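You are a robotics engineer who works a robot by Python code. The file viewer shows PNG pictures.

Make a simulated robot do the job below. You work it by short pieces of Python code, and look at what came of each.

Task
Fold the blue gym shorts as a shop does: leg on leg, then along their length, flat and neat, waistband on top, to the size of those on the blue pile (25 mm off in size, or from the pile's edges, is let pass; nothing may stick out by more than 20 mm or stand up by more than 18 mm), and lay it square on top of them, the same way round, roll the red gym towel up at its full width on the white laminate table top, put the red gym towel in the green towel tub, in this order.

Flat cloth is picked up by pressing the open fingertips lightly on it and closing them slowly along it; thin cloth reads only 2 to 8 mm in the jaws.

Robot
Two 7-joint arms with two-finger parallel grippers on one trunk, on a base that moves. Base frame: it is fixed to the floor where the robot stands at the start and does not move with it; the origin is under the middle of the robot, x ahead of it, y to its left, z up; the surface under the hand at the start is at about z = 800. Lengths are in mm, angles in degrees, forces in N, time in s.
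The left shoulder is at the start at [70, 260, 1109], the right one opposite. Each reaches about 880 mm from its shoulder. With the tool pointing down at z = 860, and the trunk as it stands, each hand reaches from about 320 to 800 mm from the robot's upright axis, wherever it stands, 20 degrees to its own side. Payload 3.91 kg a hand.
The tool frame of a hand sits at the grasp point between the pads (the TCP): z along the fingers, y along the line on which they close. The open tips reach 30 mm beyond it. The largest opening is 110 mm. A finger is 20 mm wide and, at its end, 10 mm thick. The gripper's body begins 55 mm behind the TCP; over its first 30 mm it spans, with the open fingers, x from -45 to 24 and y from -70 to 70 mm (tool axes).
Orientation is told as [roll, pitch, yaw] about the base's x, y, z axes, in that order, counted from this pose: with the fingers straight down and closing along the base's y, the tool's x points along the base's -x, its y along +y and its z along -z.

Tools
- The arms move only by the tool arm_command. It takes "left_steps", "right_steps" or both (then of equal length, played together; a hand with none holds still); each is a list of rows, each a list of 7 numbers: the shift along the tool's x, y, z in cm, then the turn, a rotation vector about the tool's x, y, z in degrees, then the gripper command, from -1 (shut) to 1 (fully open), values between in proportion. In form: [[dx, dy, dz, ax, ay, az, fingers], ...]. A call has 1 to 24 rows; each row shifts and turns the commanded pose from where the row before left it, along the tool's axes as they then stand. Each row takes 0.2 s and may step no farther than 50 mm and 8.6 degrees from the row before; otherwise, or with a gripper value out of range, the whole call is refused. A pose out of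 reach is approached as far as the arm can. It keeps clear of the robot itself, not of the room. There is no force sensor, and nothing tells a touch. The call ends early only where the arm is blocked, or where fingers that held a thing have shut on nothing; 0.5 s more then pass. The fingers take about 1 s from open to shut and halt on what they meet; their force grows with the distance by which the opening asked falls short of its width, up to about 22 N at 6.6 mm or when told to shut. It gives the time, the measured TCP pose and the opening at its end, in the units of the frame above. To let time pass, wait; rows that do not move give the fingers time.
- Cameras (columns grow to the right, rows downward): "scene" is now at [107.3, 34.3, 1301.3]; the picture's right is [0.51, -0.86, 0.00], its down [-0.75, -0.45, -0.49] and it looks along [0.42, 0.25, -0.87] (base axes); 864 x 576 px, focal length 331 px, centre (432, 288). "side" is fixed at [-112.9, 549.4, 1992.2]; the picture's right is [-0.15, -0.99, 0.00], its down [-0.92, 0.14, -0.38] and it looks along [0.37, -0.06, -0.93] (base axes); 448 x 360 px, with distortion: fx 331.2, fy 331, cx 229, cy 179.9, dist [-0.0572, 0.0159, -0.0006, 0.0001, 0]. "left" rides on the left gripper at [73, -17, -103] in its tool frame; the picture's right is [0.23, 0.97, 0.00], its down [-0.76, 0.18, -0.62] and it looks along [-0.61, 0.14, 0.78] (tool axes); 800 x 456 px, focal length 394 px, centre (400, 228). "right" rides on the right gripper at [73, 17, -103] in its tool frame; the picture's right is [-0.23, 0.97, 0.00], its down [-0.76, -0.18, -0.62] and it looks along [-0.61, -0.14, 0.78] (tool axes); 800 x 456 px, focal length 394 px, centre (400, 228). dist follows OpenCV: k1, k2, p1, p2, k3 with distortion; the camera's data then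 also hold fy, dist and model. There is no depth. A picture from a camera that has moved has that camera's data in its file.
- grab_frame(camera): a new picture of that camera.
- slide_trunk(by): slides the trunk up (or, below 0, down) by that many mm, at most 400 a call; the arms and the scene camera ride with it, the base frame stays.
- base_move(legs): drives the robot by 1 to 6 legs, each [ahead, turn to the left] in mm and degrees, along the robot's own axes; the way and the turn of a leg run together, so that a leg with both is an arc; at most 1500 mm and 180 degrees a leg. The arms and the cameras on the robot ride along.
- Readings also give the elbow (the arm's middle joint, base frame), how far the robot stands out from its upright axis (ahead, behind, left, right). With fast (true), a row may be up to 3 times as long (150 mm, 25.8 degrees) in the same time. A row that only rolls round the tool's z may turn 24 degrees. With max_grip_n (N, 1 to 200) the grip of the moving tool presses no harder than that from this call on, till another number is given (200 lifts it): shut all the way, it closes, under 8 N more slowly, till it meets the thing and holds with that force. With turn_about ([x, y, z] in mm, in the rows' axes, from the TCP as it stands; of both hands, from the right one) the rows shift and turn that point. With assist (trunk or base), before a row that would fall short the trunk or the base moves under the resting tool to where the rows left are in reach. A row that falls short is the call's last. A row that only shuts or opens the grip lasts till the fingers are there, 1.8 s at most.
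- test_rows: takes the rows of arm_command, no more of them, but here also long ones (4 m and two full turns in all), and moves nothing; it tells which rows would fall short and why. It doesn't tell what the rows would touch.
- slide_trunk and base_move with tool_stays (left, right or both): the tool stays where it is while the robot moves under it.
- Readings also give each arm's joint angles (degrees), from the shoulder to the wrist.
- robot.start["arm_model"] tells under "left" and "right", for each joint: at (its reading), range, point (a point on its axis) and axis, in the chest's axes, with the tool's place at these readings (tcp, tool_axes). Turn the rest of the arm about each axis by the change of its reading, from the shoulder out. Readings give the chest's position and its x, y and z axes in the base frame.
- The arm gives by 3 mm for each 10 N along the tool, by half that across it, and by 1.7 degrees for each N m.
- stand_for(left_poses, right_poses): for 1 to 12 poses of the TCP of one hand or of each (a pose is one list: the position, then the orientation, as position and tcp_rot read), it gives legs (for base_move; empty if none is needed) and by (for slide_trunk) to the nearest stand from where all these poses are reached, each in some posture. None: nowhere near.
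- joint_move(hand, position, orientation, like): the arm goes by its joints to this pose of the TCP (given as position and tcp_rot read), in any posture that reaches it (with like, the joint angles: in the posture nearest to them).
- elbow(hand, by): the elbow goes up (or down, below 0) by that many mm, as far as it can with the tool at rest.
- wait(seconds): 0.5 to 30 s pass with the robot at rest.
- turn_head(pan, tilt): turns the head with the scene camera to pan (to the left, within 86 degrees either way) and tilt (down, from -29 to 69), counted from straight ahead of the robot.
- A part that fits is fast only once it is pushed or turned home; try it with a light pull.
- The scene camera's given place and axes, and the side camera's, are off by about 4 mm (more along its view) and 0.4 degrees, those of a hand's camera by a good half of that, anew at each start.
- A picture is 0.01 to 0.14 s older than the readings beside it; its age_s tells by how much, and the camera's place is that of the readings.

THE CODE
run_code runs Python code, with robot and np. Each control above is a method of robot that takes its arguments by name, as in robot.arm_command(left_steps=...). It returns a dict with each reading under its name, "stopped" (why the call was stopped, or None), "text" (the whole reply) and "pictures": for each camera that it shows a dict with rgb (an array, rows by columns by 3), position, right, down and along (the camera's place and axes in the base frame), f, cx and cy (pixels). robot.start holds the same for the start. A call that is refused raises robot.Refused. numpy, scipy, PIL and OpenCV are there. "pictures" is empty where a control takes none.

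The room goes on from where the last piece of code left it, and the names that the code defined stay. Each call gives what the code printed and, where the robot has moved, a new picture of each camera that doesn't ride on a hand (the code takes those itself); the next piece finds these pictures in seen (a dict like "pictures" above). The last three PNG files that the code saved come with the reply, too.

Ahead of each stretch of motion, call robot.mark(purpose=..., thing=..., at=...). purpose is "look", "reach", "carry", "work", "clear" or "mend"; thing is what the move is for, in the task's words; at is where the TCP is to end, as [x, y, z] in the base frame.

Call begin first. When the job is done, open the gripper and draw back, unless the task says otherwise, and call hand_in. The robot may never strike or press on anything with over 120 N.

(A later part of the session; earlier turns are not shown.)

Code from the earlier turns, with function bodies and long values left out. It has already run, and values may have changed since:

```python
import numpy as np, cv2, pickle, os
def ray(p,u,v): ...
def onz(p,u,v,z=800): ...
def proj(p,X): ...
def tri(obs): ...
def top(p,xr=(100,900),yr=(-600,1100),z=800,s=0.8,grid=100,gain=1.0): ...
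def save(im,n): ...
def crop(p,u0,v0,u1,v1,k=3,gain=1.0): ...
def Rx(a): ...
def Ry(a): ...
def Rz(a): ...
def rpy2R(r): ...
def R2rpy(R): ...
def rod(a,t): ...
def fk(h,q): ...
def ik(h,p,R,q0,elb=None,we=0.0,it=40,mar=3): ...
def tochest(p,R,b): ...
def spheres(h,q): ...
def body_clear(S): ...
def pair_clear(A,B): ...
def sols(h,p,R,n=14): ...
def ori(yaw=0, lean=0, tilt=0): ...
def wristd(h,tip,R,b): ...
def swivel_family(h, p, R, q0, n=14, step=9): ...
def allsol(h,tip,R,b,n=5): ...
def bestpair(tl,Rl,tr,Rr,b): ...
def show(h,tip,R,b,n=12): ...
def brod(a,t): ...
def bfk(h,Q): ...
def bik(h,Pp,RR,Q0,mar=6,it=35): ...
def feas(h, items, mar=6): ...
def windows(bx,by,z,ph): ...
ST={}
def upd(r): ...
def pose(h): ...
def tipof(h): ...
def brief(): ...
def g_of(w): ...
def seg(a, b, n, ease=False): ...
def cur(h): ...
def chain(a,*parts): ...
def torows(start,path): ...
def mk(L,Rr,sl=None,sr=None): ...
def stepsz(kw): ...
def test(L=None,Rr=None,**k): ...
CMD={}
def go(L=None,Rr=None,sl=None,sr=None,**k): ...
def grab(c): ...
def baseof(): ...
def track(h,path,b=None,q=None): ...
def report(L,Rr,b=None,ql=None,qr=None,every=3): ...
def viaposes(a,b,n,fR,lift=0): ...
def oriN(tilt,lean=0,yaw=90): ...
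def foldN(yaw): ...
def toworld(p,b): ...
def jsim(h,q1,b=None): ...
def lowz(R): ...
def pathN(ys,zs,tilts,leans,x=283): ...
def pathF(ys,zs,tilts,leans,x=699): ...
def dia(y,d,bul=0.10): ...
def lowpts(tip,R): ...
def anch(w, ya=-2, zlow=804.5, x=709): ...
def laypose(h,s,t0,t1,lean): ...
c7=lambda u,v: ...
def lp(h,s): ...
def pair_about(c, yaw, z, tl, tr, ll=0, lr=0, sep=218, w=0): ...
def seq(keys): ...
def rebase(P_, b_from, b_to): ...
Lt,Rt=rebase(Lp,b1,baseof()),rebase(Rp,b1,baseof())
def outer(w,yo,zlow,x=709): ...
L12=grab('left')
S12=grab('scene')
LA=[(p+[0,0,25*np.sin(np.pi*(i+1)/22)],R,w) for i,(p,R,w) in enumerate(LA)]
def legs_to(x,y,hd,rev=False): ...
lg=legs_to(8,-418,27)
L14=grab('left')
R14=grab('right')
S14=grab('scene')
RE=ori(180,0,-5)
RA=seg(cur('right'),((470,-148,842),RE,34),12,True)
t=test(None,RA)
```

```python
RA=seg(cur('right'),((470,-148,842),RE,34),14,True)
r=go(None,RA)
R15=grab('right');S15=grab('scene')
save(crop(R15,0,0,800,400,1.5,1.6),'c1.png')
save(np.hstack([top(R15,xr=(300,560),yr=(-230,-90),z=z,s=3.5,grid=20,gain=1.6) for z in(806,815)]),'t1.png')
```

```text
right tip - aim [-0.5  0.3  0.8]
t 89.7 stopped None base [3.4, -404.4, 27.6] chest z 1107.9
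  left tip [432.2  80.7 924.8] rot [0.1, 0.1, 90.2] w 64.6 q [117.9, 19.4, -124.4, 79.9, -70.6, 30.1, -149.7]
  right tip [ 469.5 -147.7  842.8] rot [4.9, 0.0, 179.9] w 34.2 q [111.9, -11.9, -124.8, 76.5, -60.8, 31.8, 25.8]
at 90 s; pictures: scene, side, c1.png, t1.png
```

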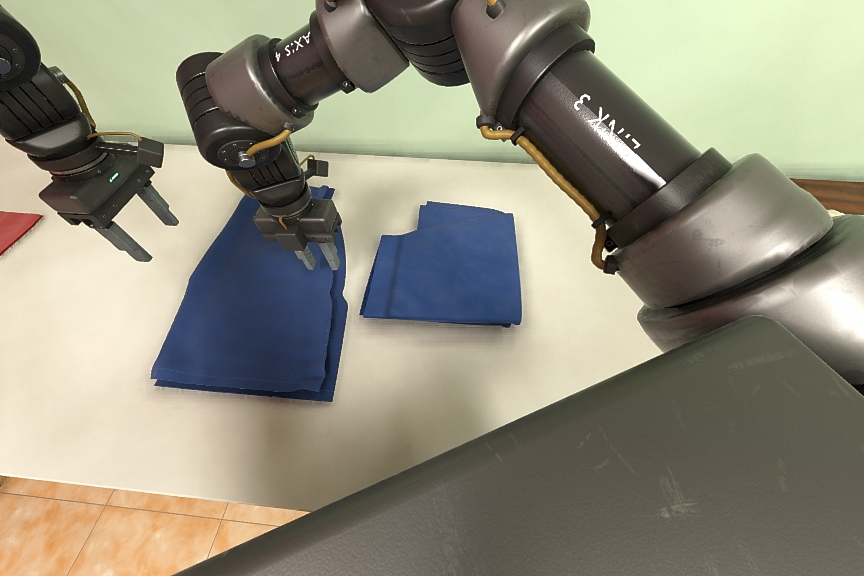

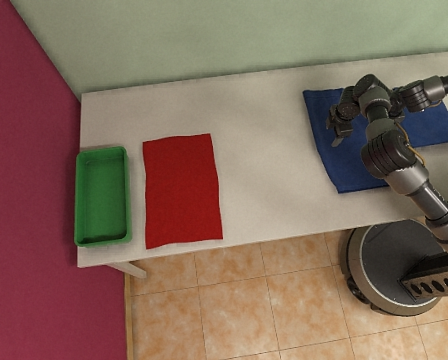

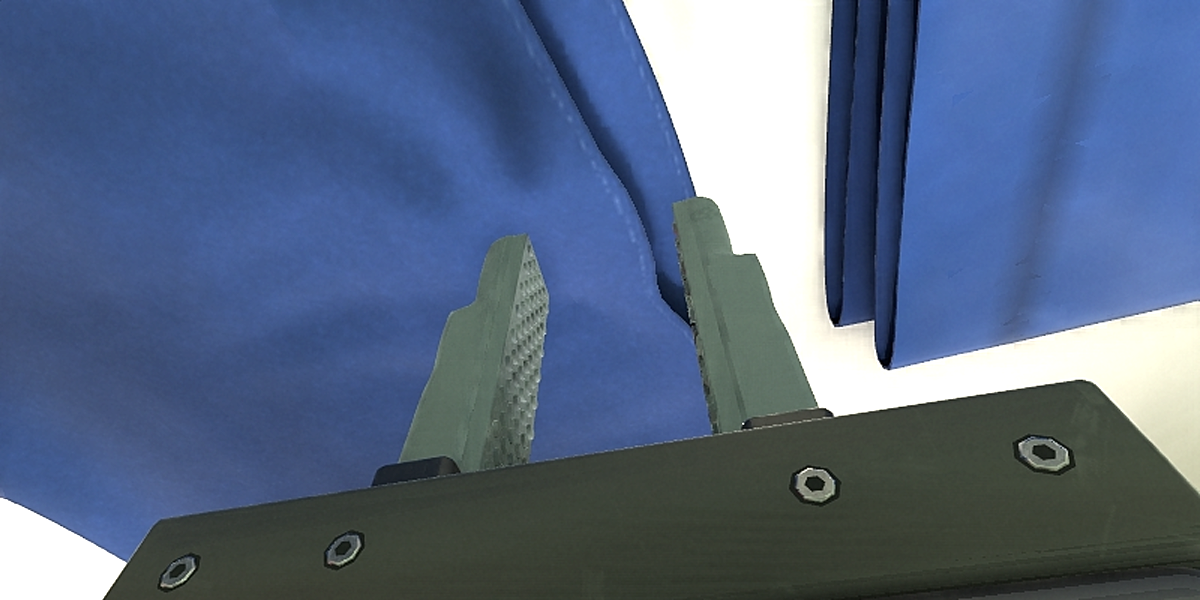

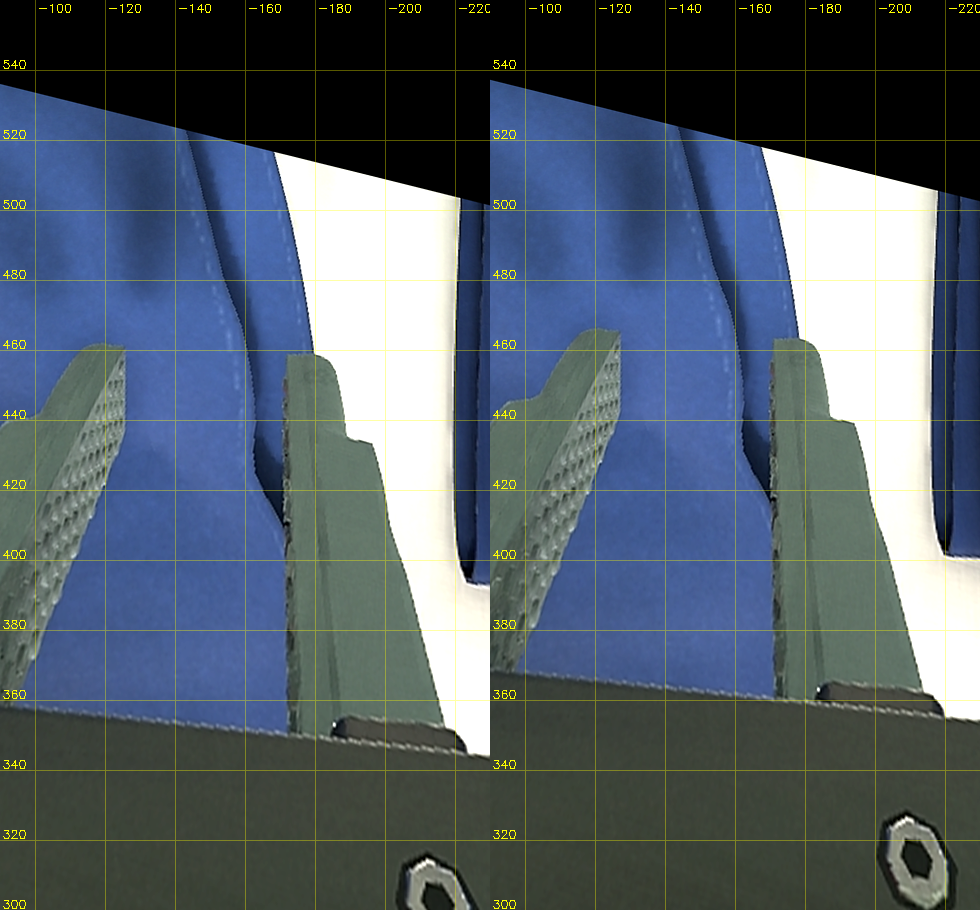

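```python
def inner(w,R,yi,z,x,sgn=1):
    # the sgn*y finger keeps its inner face at yi, its lowest corner at z
    ax=R[:,1]*np.sign(R[1,1])*sgn
    f=np.array([x,yi,z+10*abs(ax[2])+lowz(R)])
    return (f-ax*w/2,R,w)
k=lambda w,z=804.2:inner(w,RE,-131,z,470)
RA=chain(cur('right'),(k(34,815),3),(k(34),3),(k(34),1))+[k(w) for w in(30,26,22,18,14,10,5,0)]+[k(0)]*3
print(RA[6][0],RA[-1][0])
r=go(None,RA)
R16=grab('right');S16=grab('scene')
save(crop(R16,150,0,650,300,2.4,1.6),'c1.png');save(crop(S16,130,170,400,420,4,1.5),'c2.png')
```

```text
[ 470.         -147.93530987  806.55320505] [ 470.         -131.          805.07155743]
right tip - aim [ 0.  -0.8  0.2]
t 93.4 stopped None base [3.4, -404.4, 27.6] chest z 1108.7
  left tip [432.   80.5 924.8] rot [0.1, 0.1, 90.2] w 64.6 q [117.8, 19.4, -124.4, 80.0, -70.5, 30.0, -149.6]
  right tip [ 470.  -131.8  805.3] rot [5.0, 0.0, -179.9] w 4.5 q [105.6, -14.7, -124.6, 69.1, -63.2, 29.2, 21.9]
at 93 s; pictures: scene, side, c1.png, c2.png
```

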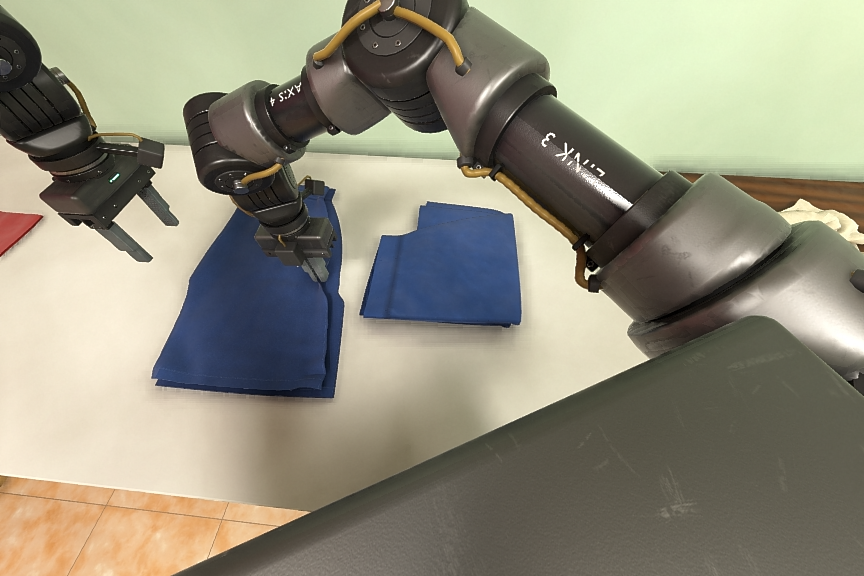

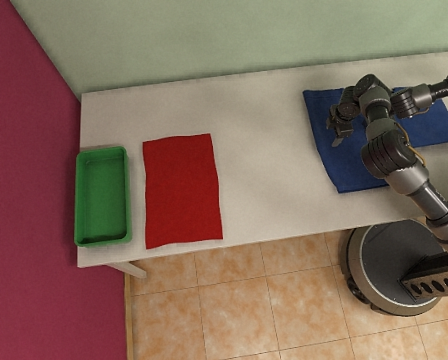

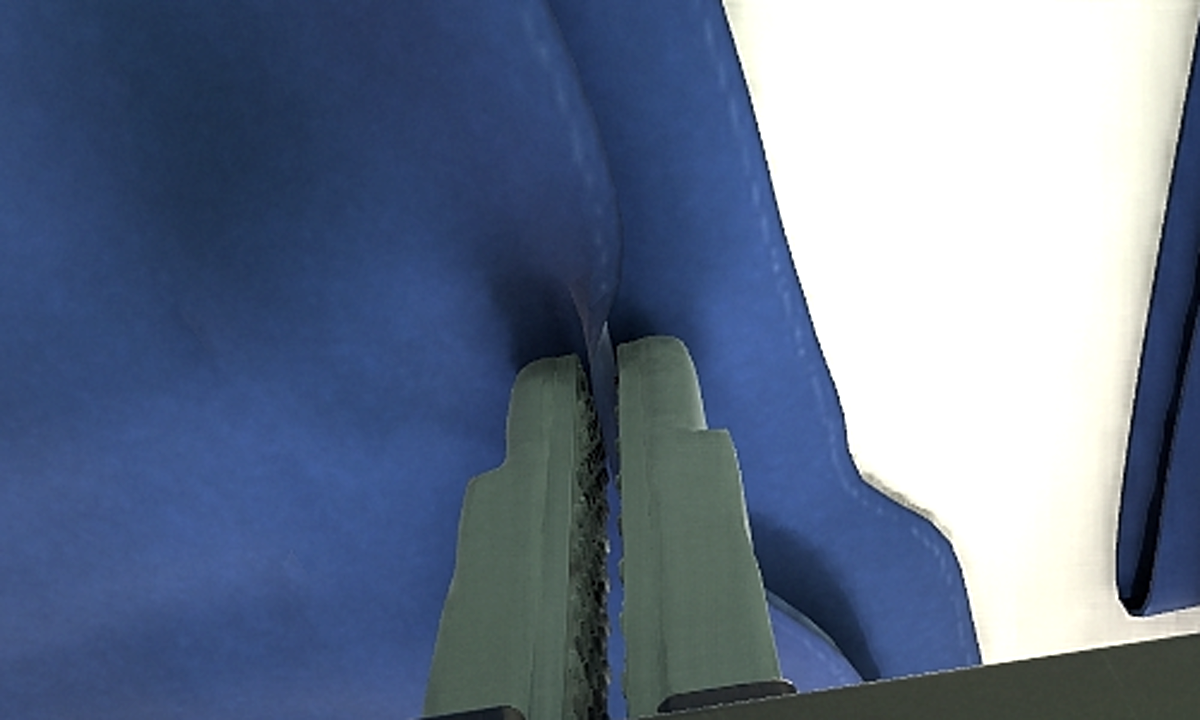

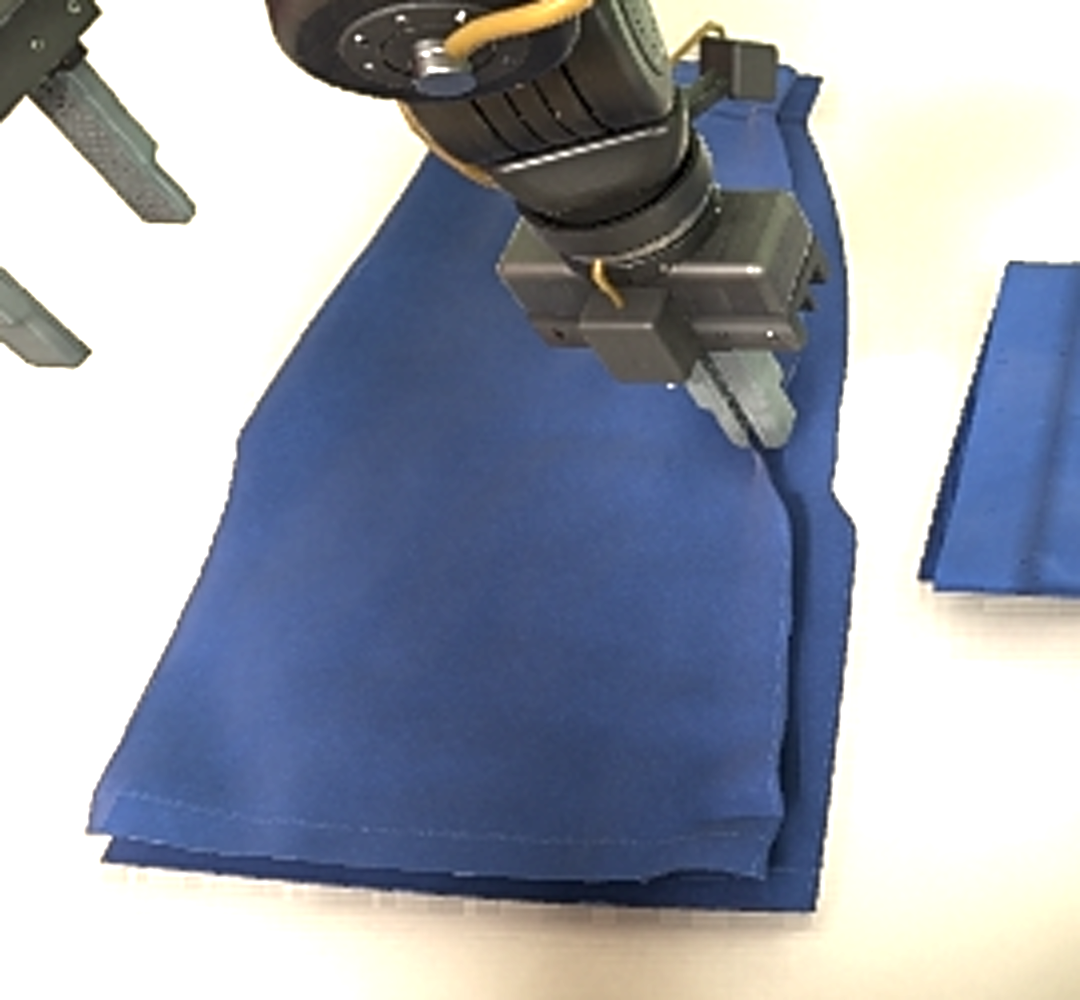

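```python
c=cur('right')
RA=chain(c,(((470,-132,835),RE,0),5))
robot.mark(purpose="mend",thing="blue gym shorts",at=[470,-150,850])
r=go(None,RA)
R16=grab('right');S16=grab('scene')
save(crop(R16,150,0,650,300,2.4,1.6),'c1.png');save(crop(S16,130,170,400,420,4,1.5),'c2.png')
save(np.hstack([top(s_,xr=(200,780),yr=(-260,160),z=806,s=1.7,grid=50,gain=1.4) for s_ in(S15,S16)]),'t1.png')
```

```text
right tip - aim [ 0.5  0.9 -0.6]
t 94.8 stopped None base [3.4, -404.4, 27.6] chest z 1108.6
  left tip [432.1  80.8 924.7] rot [0.1, 0.1, 90.2] w 64.6 q [117.8, 19.4, -124.4, 80.0, -70.5, 30.0, -149.6]
  right tip [ 470.5 -131.1  834.4] rot [5.0, -0.1, -179.8] w 2.2 q [108.6, -14.2, -123.1, 69.7, -64.9, 31.5, 21.3]
at 95 s; pictures: scene, side, c1.png, c2.png, t1.png
```

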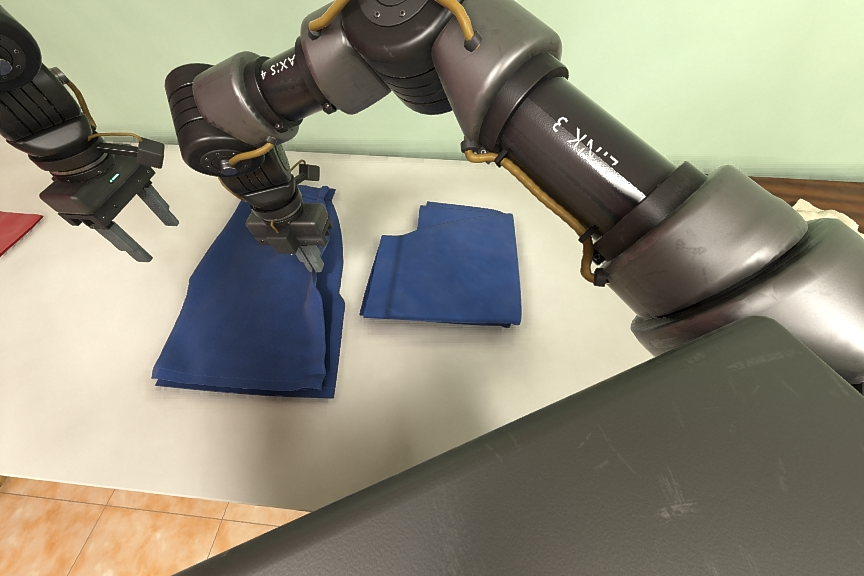

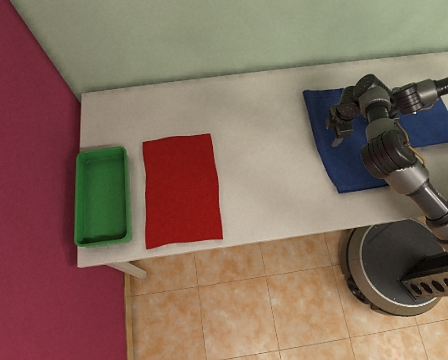

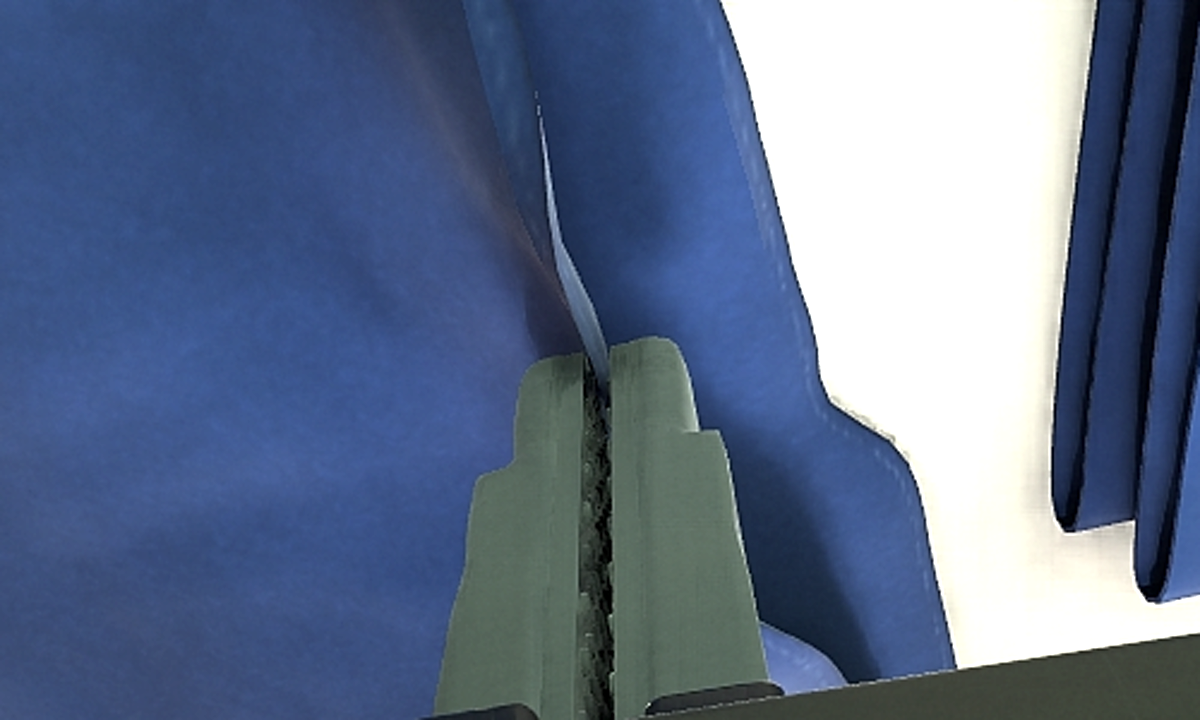

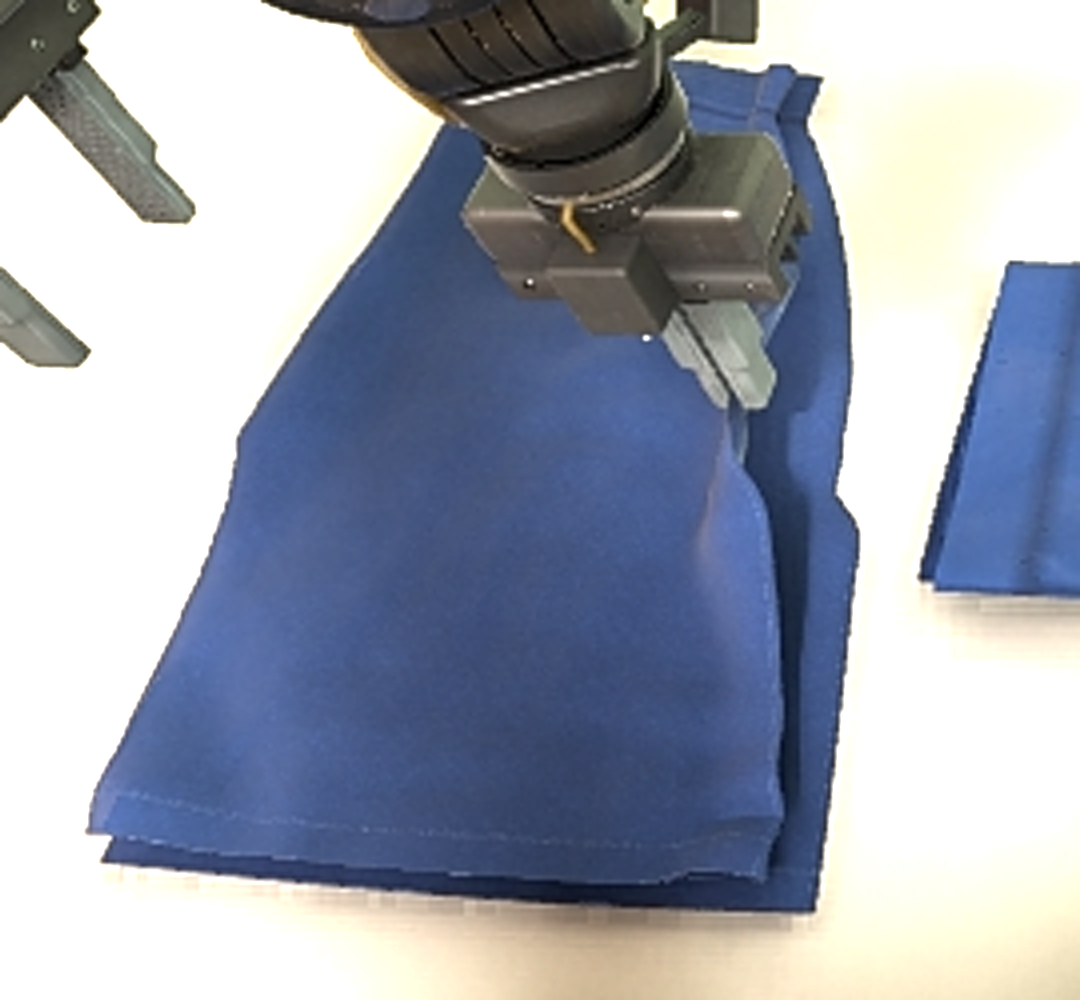

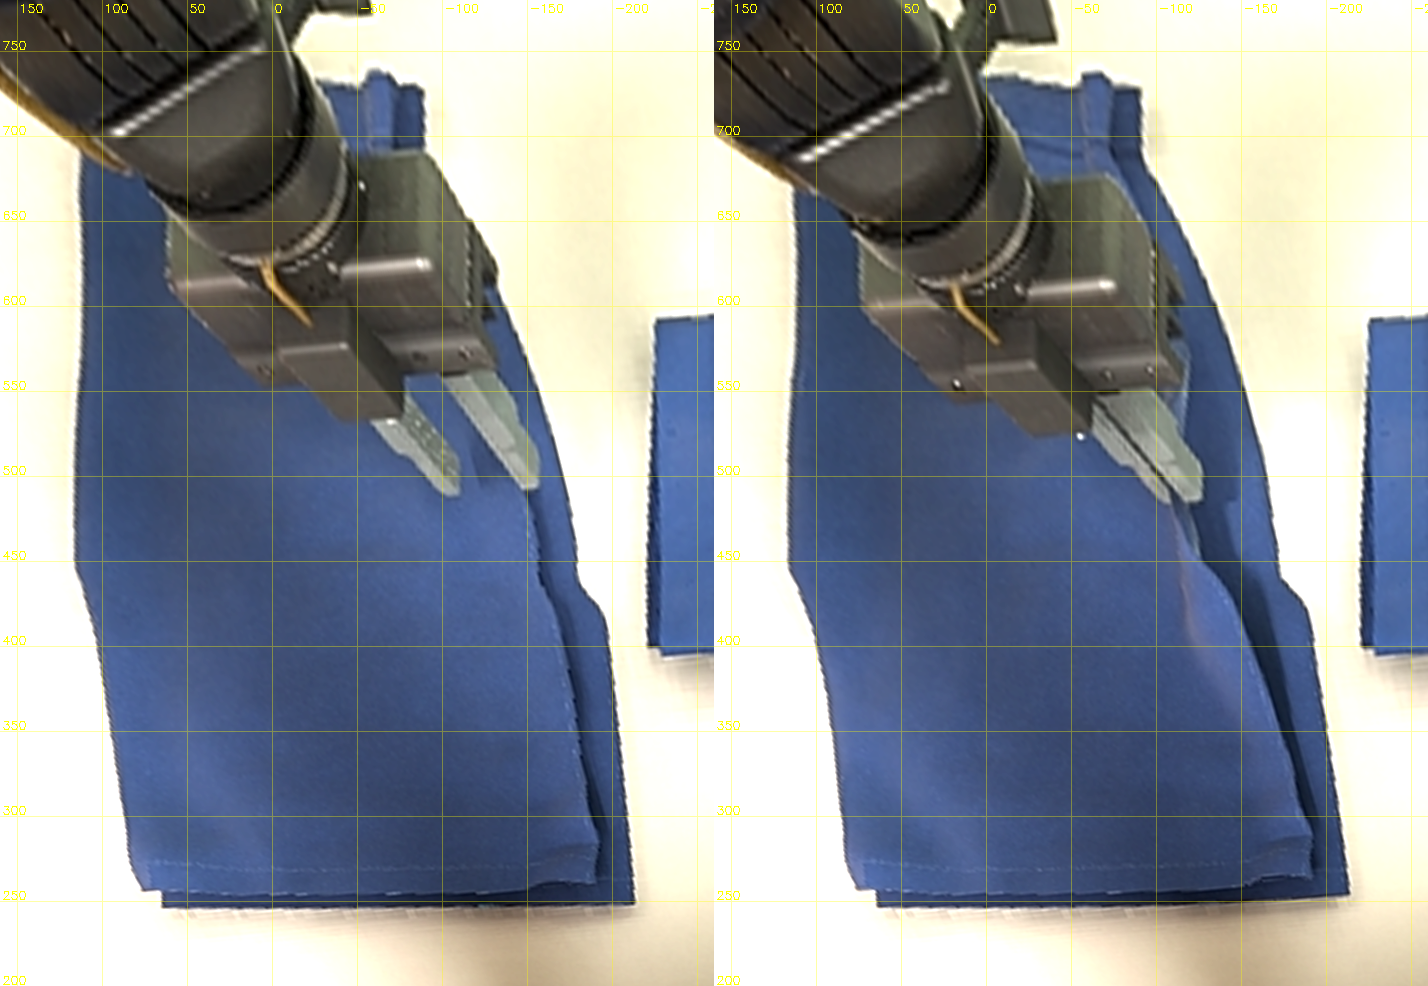

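```python
c=cur('right')
RA=chain(c,(((468,-162,828),ori(180,0,35),0),10))
r=go(None,RA)
R17=grab('right');S17=grab('scene')
save(crop(R17,150,0,650,300,2.4,1.6),'c1.png');save(crop(S17,130,170,400,420,4,1.5),'c2.png')
save(np.hstack([top(s_,xr=(200,780),yr=(-260,160),z=806,s=1.7,grid=50,gain=1.4) for s_ in(S16,S17)]),'t1.png')
```

```text
right tip - aim [-0.8 -0.2 -0.2]
t 97.3 stopped None base [3.4, -404.4, 27.6] chest z 1108.7
  left tip [432.3  80.8 924.6] rot [0.1, 0.1, 90.2] w 64.6 q [117.8, 19.5, -124.4, 80.0, -70.5, 30.0, -149.6]
  right tip [ 467.2 -162.2  827.8] rot [-35.1, -0.1, 179.6] w 2.2 q [99.1, 21.1, -112.1, 112.3, -37.6, -14.7, 23.7]
at 97 s; pictures: scene, side, c1.png, c2.png, t1.png
```

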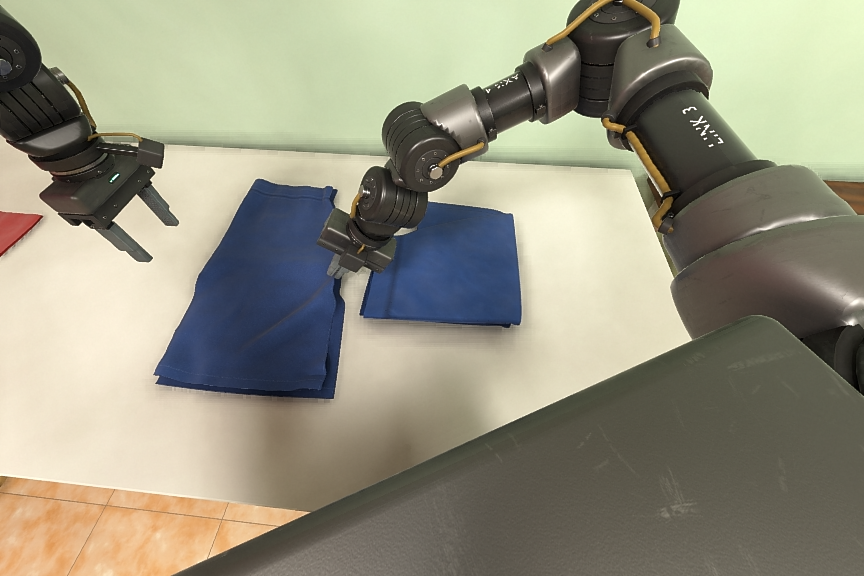

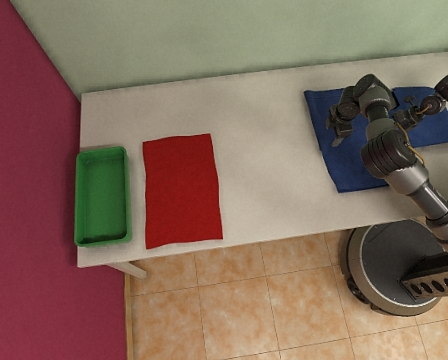

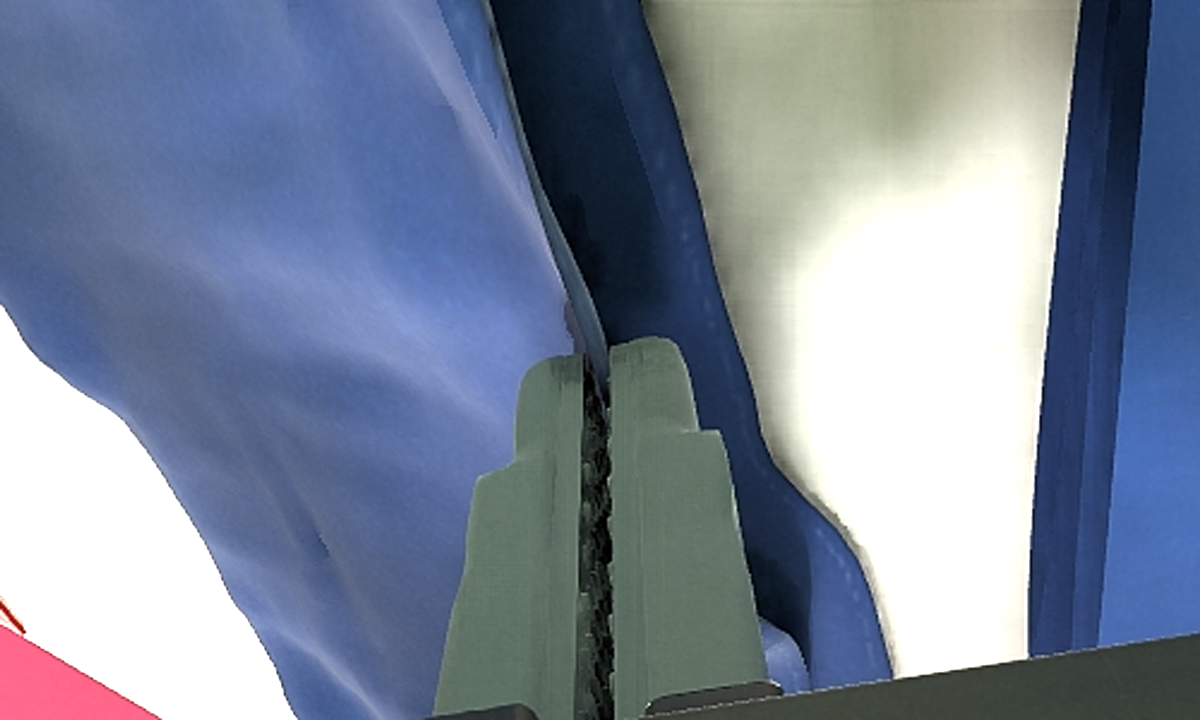

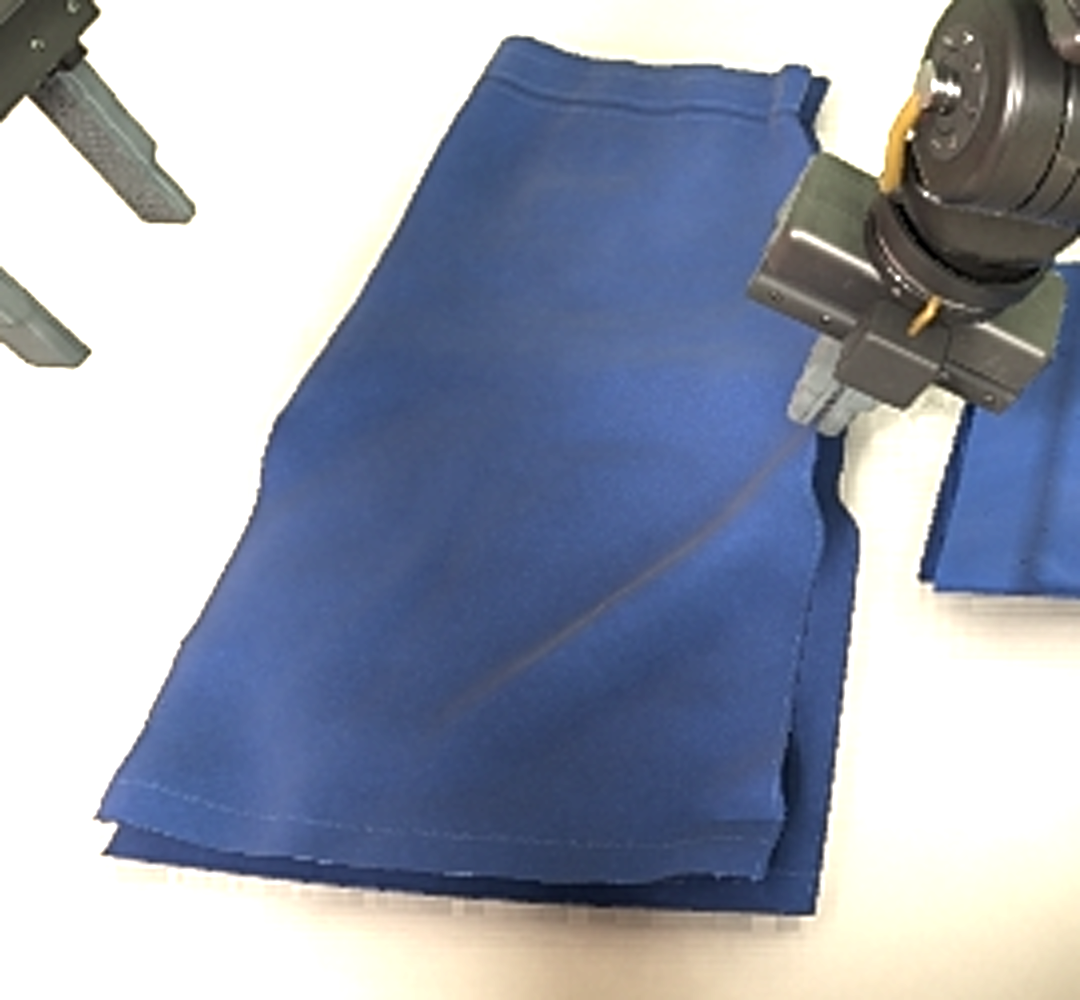

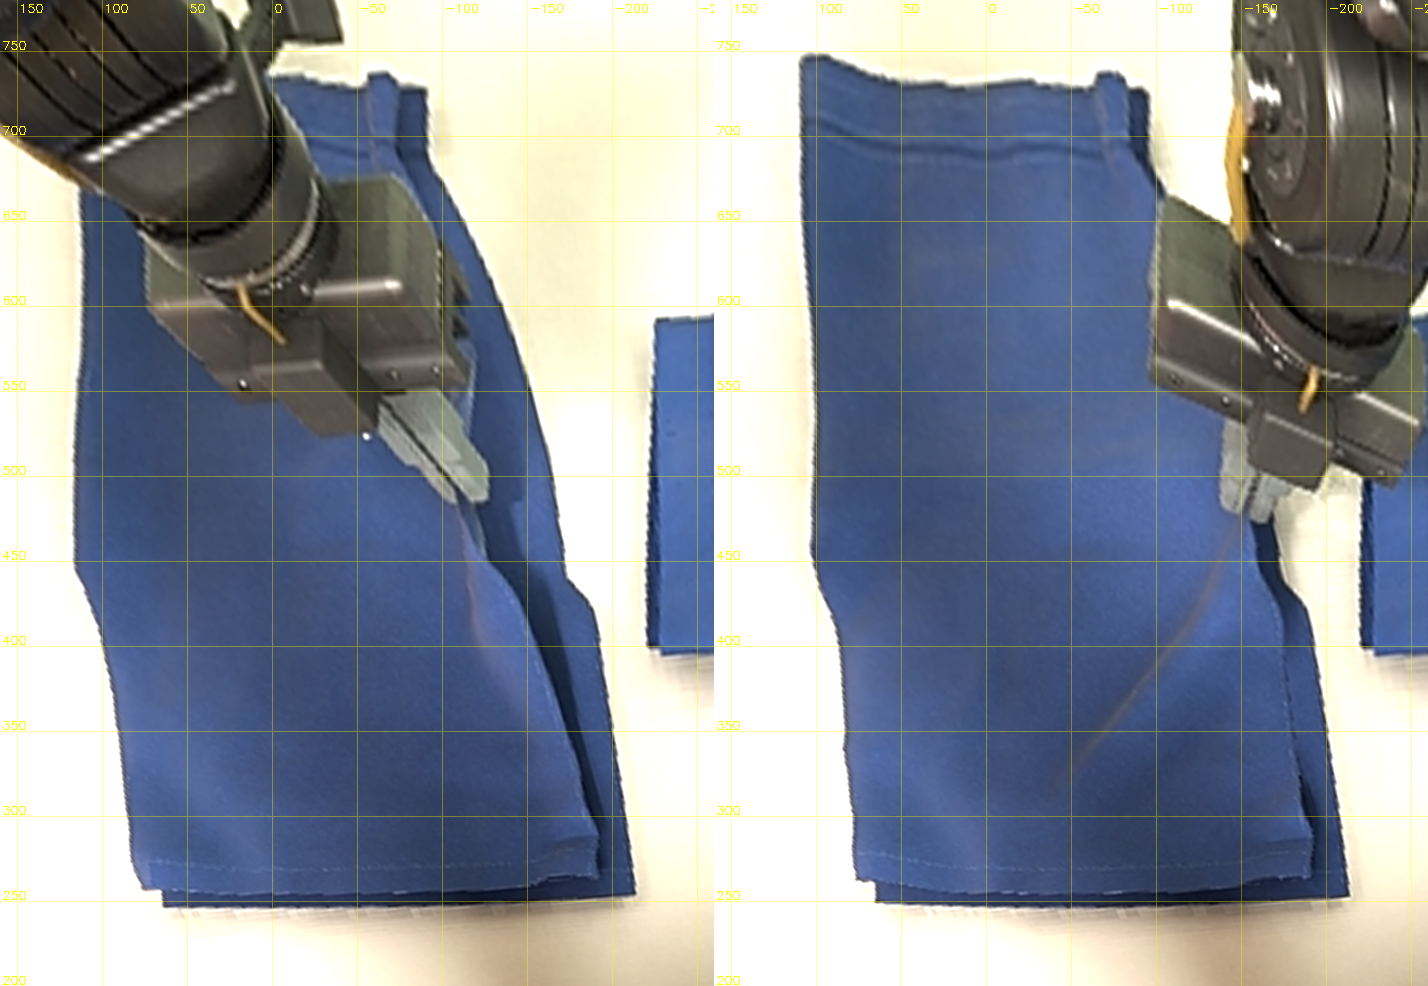

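```python
c=cur('right');R35=ori(180,0,38);zt=R35[:,2];p0=np.array([466,-162,819.])
RA=chain(c,((p0,R35,0),2),((p0-2*zt,R35,12),1),((p0-10*zt,R35,20),2),((p0-40*zt,R35,26),2))
RA+=seg(RA[-1],((452,-140,880),ori(90),64),14)
test(None,RA)
robot.mark(purpose="reach",thing="blue gym shorts",at=[452,-140,910])
r=go(None,RA)
R18=grab('right');S18=grab('scene');L18=grab('left')
save(crop(R18,0,0,800,400,1.5,1.6),'c1.png');save(crop(S18,130,170,400,420,4,1.5),'c2.png')
save(np.hstack([top(s_,xr=(200,780),yr=(-260,160),z=808,s=1.7,grid=50,gain=1.4) for s_ in(L18,R18)]),'t1.png')
```

```text
right_steps 21 max mm 15.0 max deg 6.9
every row is in reach
right tip - aim [-0.1 -0.1 -0.4]
t 102.0 stopped None base [3.4, -404.4, 27.6] chest z 1108.8
  left tip [432.1  81.1 924.5] rot [0.1, 0.1, 90.2] w 64.6 q [117.8, 19.4, -124.4, 80.0, -70.5, 30.0, -149.6]
  right tip [ 451.9 -140.1  879.6] rot [-0.3, 0.3, 90.1] w 63.7 q [111.0, -6.9, -111.2, 81.1, -70.0, 24.0, 115.8]
at 102 s; pictures: scene, side, c1.png, c2.png, t1.png
```

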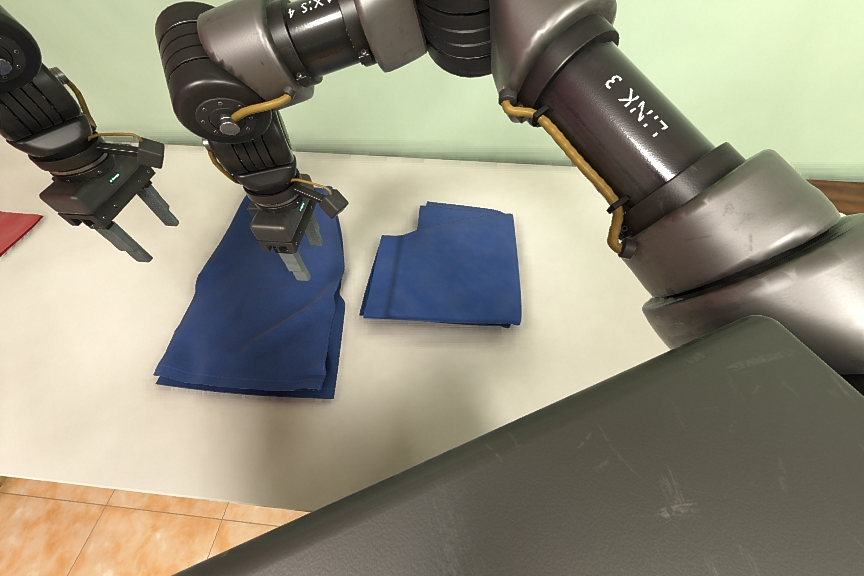

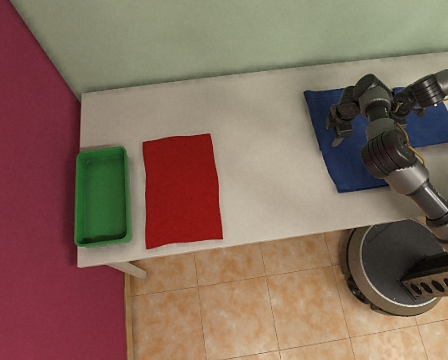

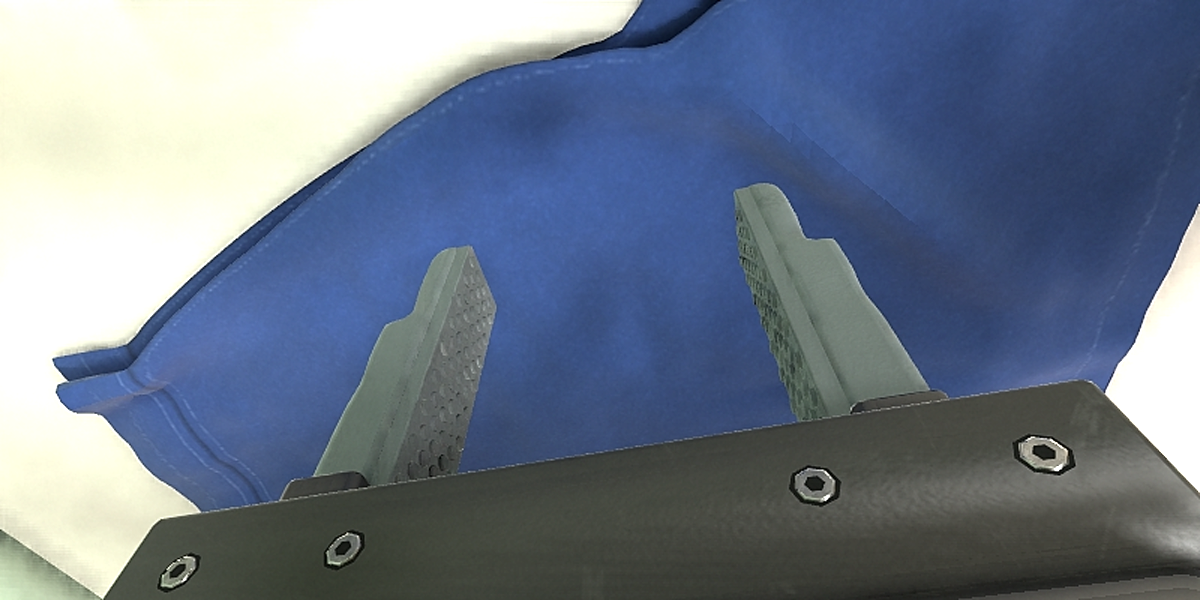

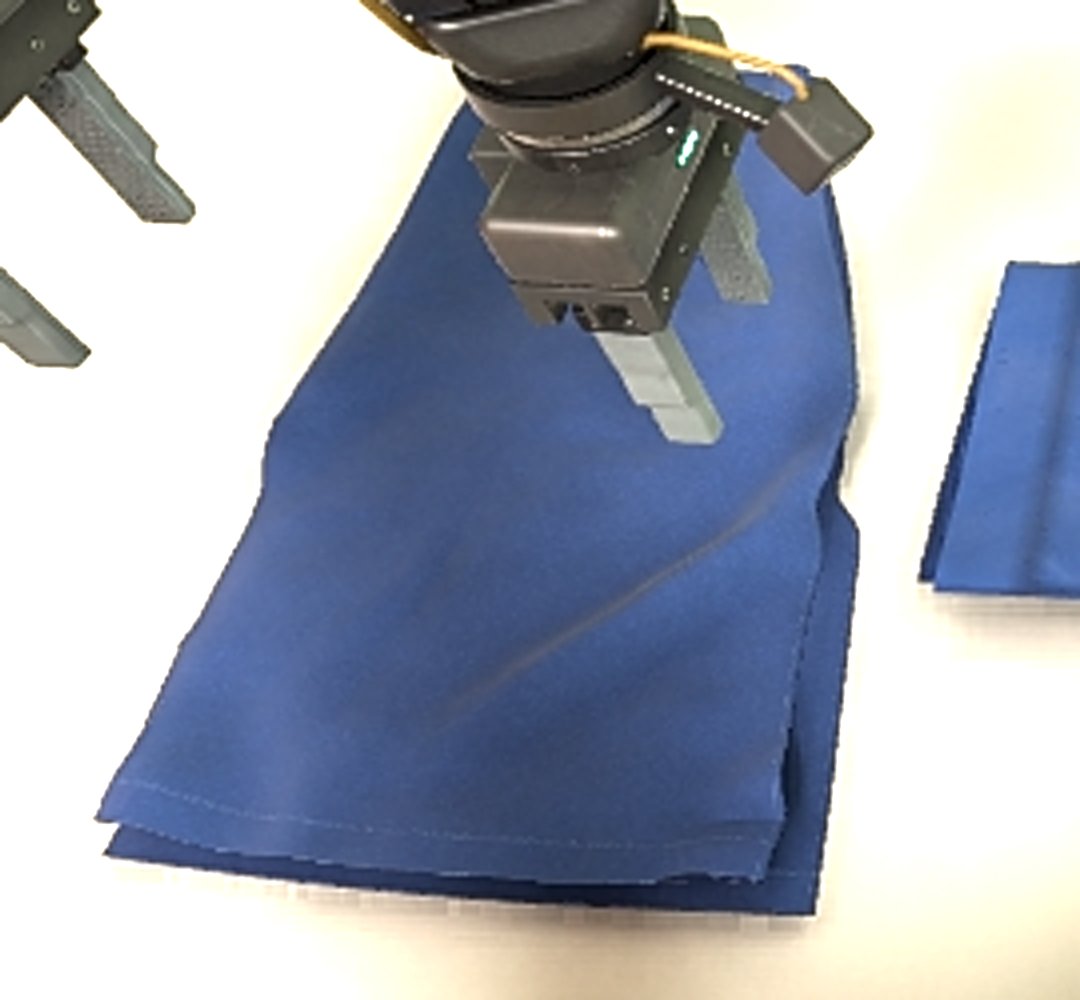

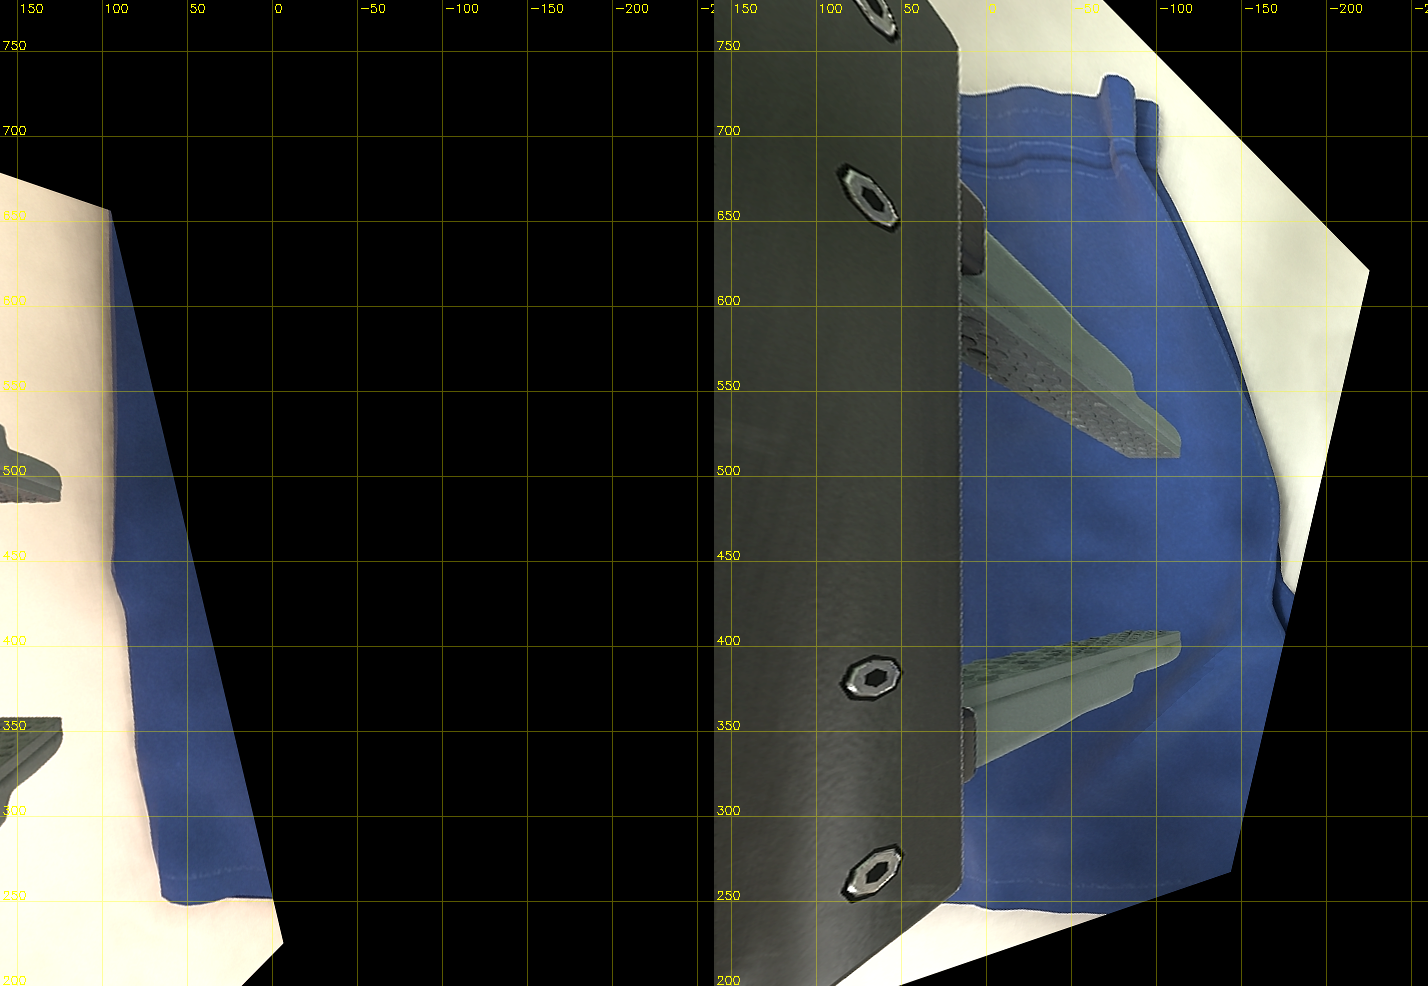

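```python
R90=ori(90)
robot.mark(purpose="reach",thing="blue gym shorts",at=[451,68,833])
LA=chain(cur('left'),(((451,68,825),R90,60),6),(((451,68,803),R90,60),5))
RA=chain(cur('right'),(((451,-148,825),R90,60),6),(((451,-148,803),R90,60),5))
r=go(LA,RA)
robot.mark(purpose="work",thing="blue gym shorts",at=[451,68,833])
ws=[55,50,45,40,35,30,25,20,15,8,0,0,0,0]
LA=[(np.array([451,68,803.]),R90,w) for w in ws];RA=[(np.array([451,-148,803.]),R90,w) for w in ws]
r=go(LA,RA,CMD['left'],CMD['right'])
R19=grab('right');S19=grab('scene');L19=grab('left')
save(np.vstack([crop(L19,150,0,650,280,2,1.6),crop(R19,150,0,650,280,2,1.6)]),'c1.png');save(crop(S19,130,170,400,420,4,1.5),'c2.png')
```

```text
left tip - aim [ 0.5 -0.8  2.3]
right tip - aim [0.1 0.8 1.8]
t 104.9 stopped None base [3.4, -404.4, 27.6] chest z 1108.8
  left tip [451.5  67.2 805.3] rot [-0.1, 0.1, 90.2] w 58.9 q [104.8, 16.6, -125.4, 76.2, -62.6, 20.9, -147.1]
  right tip [ 451.1 -147.2  804.8] rot [0.1, -0.3, 89.9] w 59.5 q [102.6, -6.1, -113.6, 82.0, -66.6, 15.8, 116.4]
left tip - aim [ 0.1 -1.2  3.7]
right tip - aim [-0.6  0.5  1.9]
t 110.3 stopped None base [3.4, -404.4, 27.6] chest z 1108.9
  left tip [451.1  66.8 806.7] rot [-0.1, 0.1, 90.0] w 10.1 q [104.9, 16.6, -125.4, 76.2, -62.7, 21.1, -147.2]
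  right tip [ 450.4 -147.5  804.9] rot [0.0, -0.3, 90.0] w 12.2 q [103.4, -6.4, -114.9, 82.5, -65.1, 16.5, 117.1]
at 110 s; pictures: scene, side, c1.png, c2.png
```

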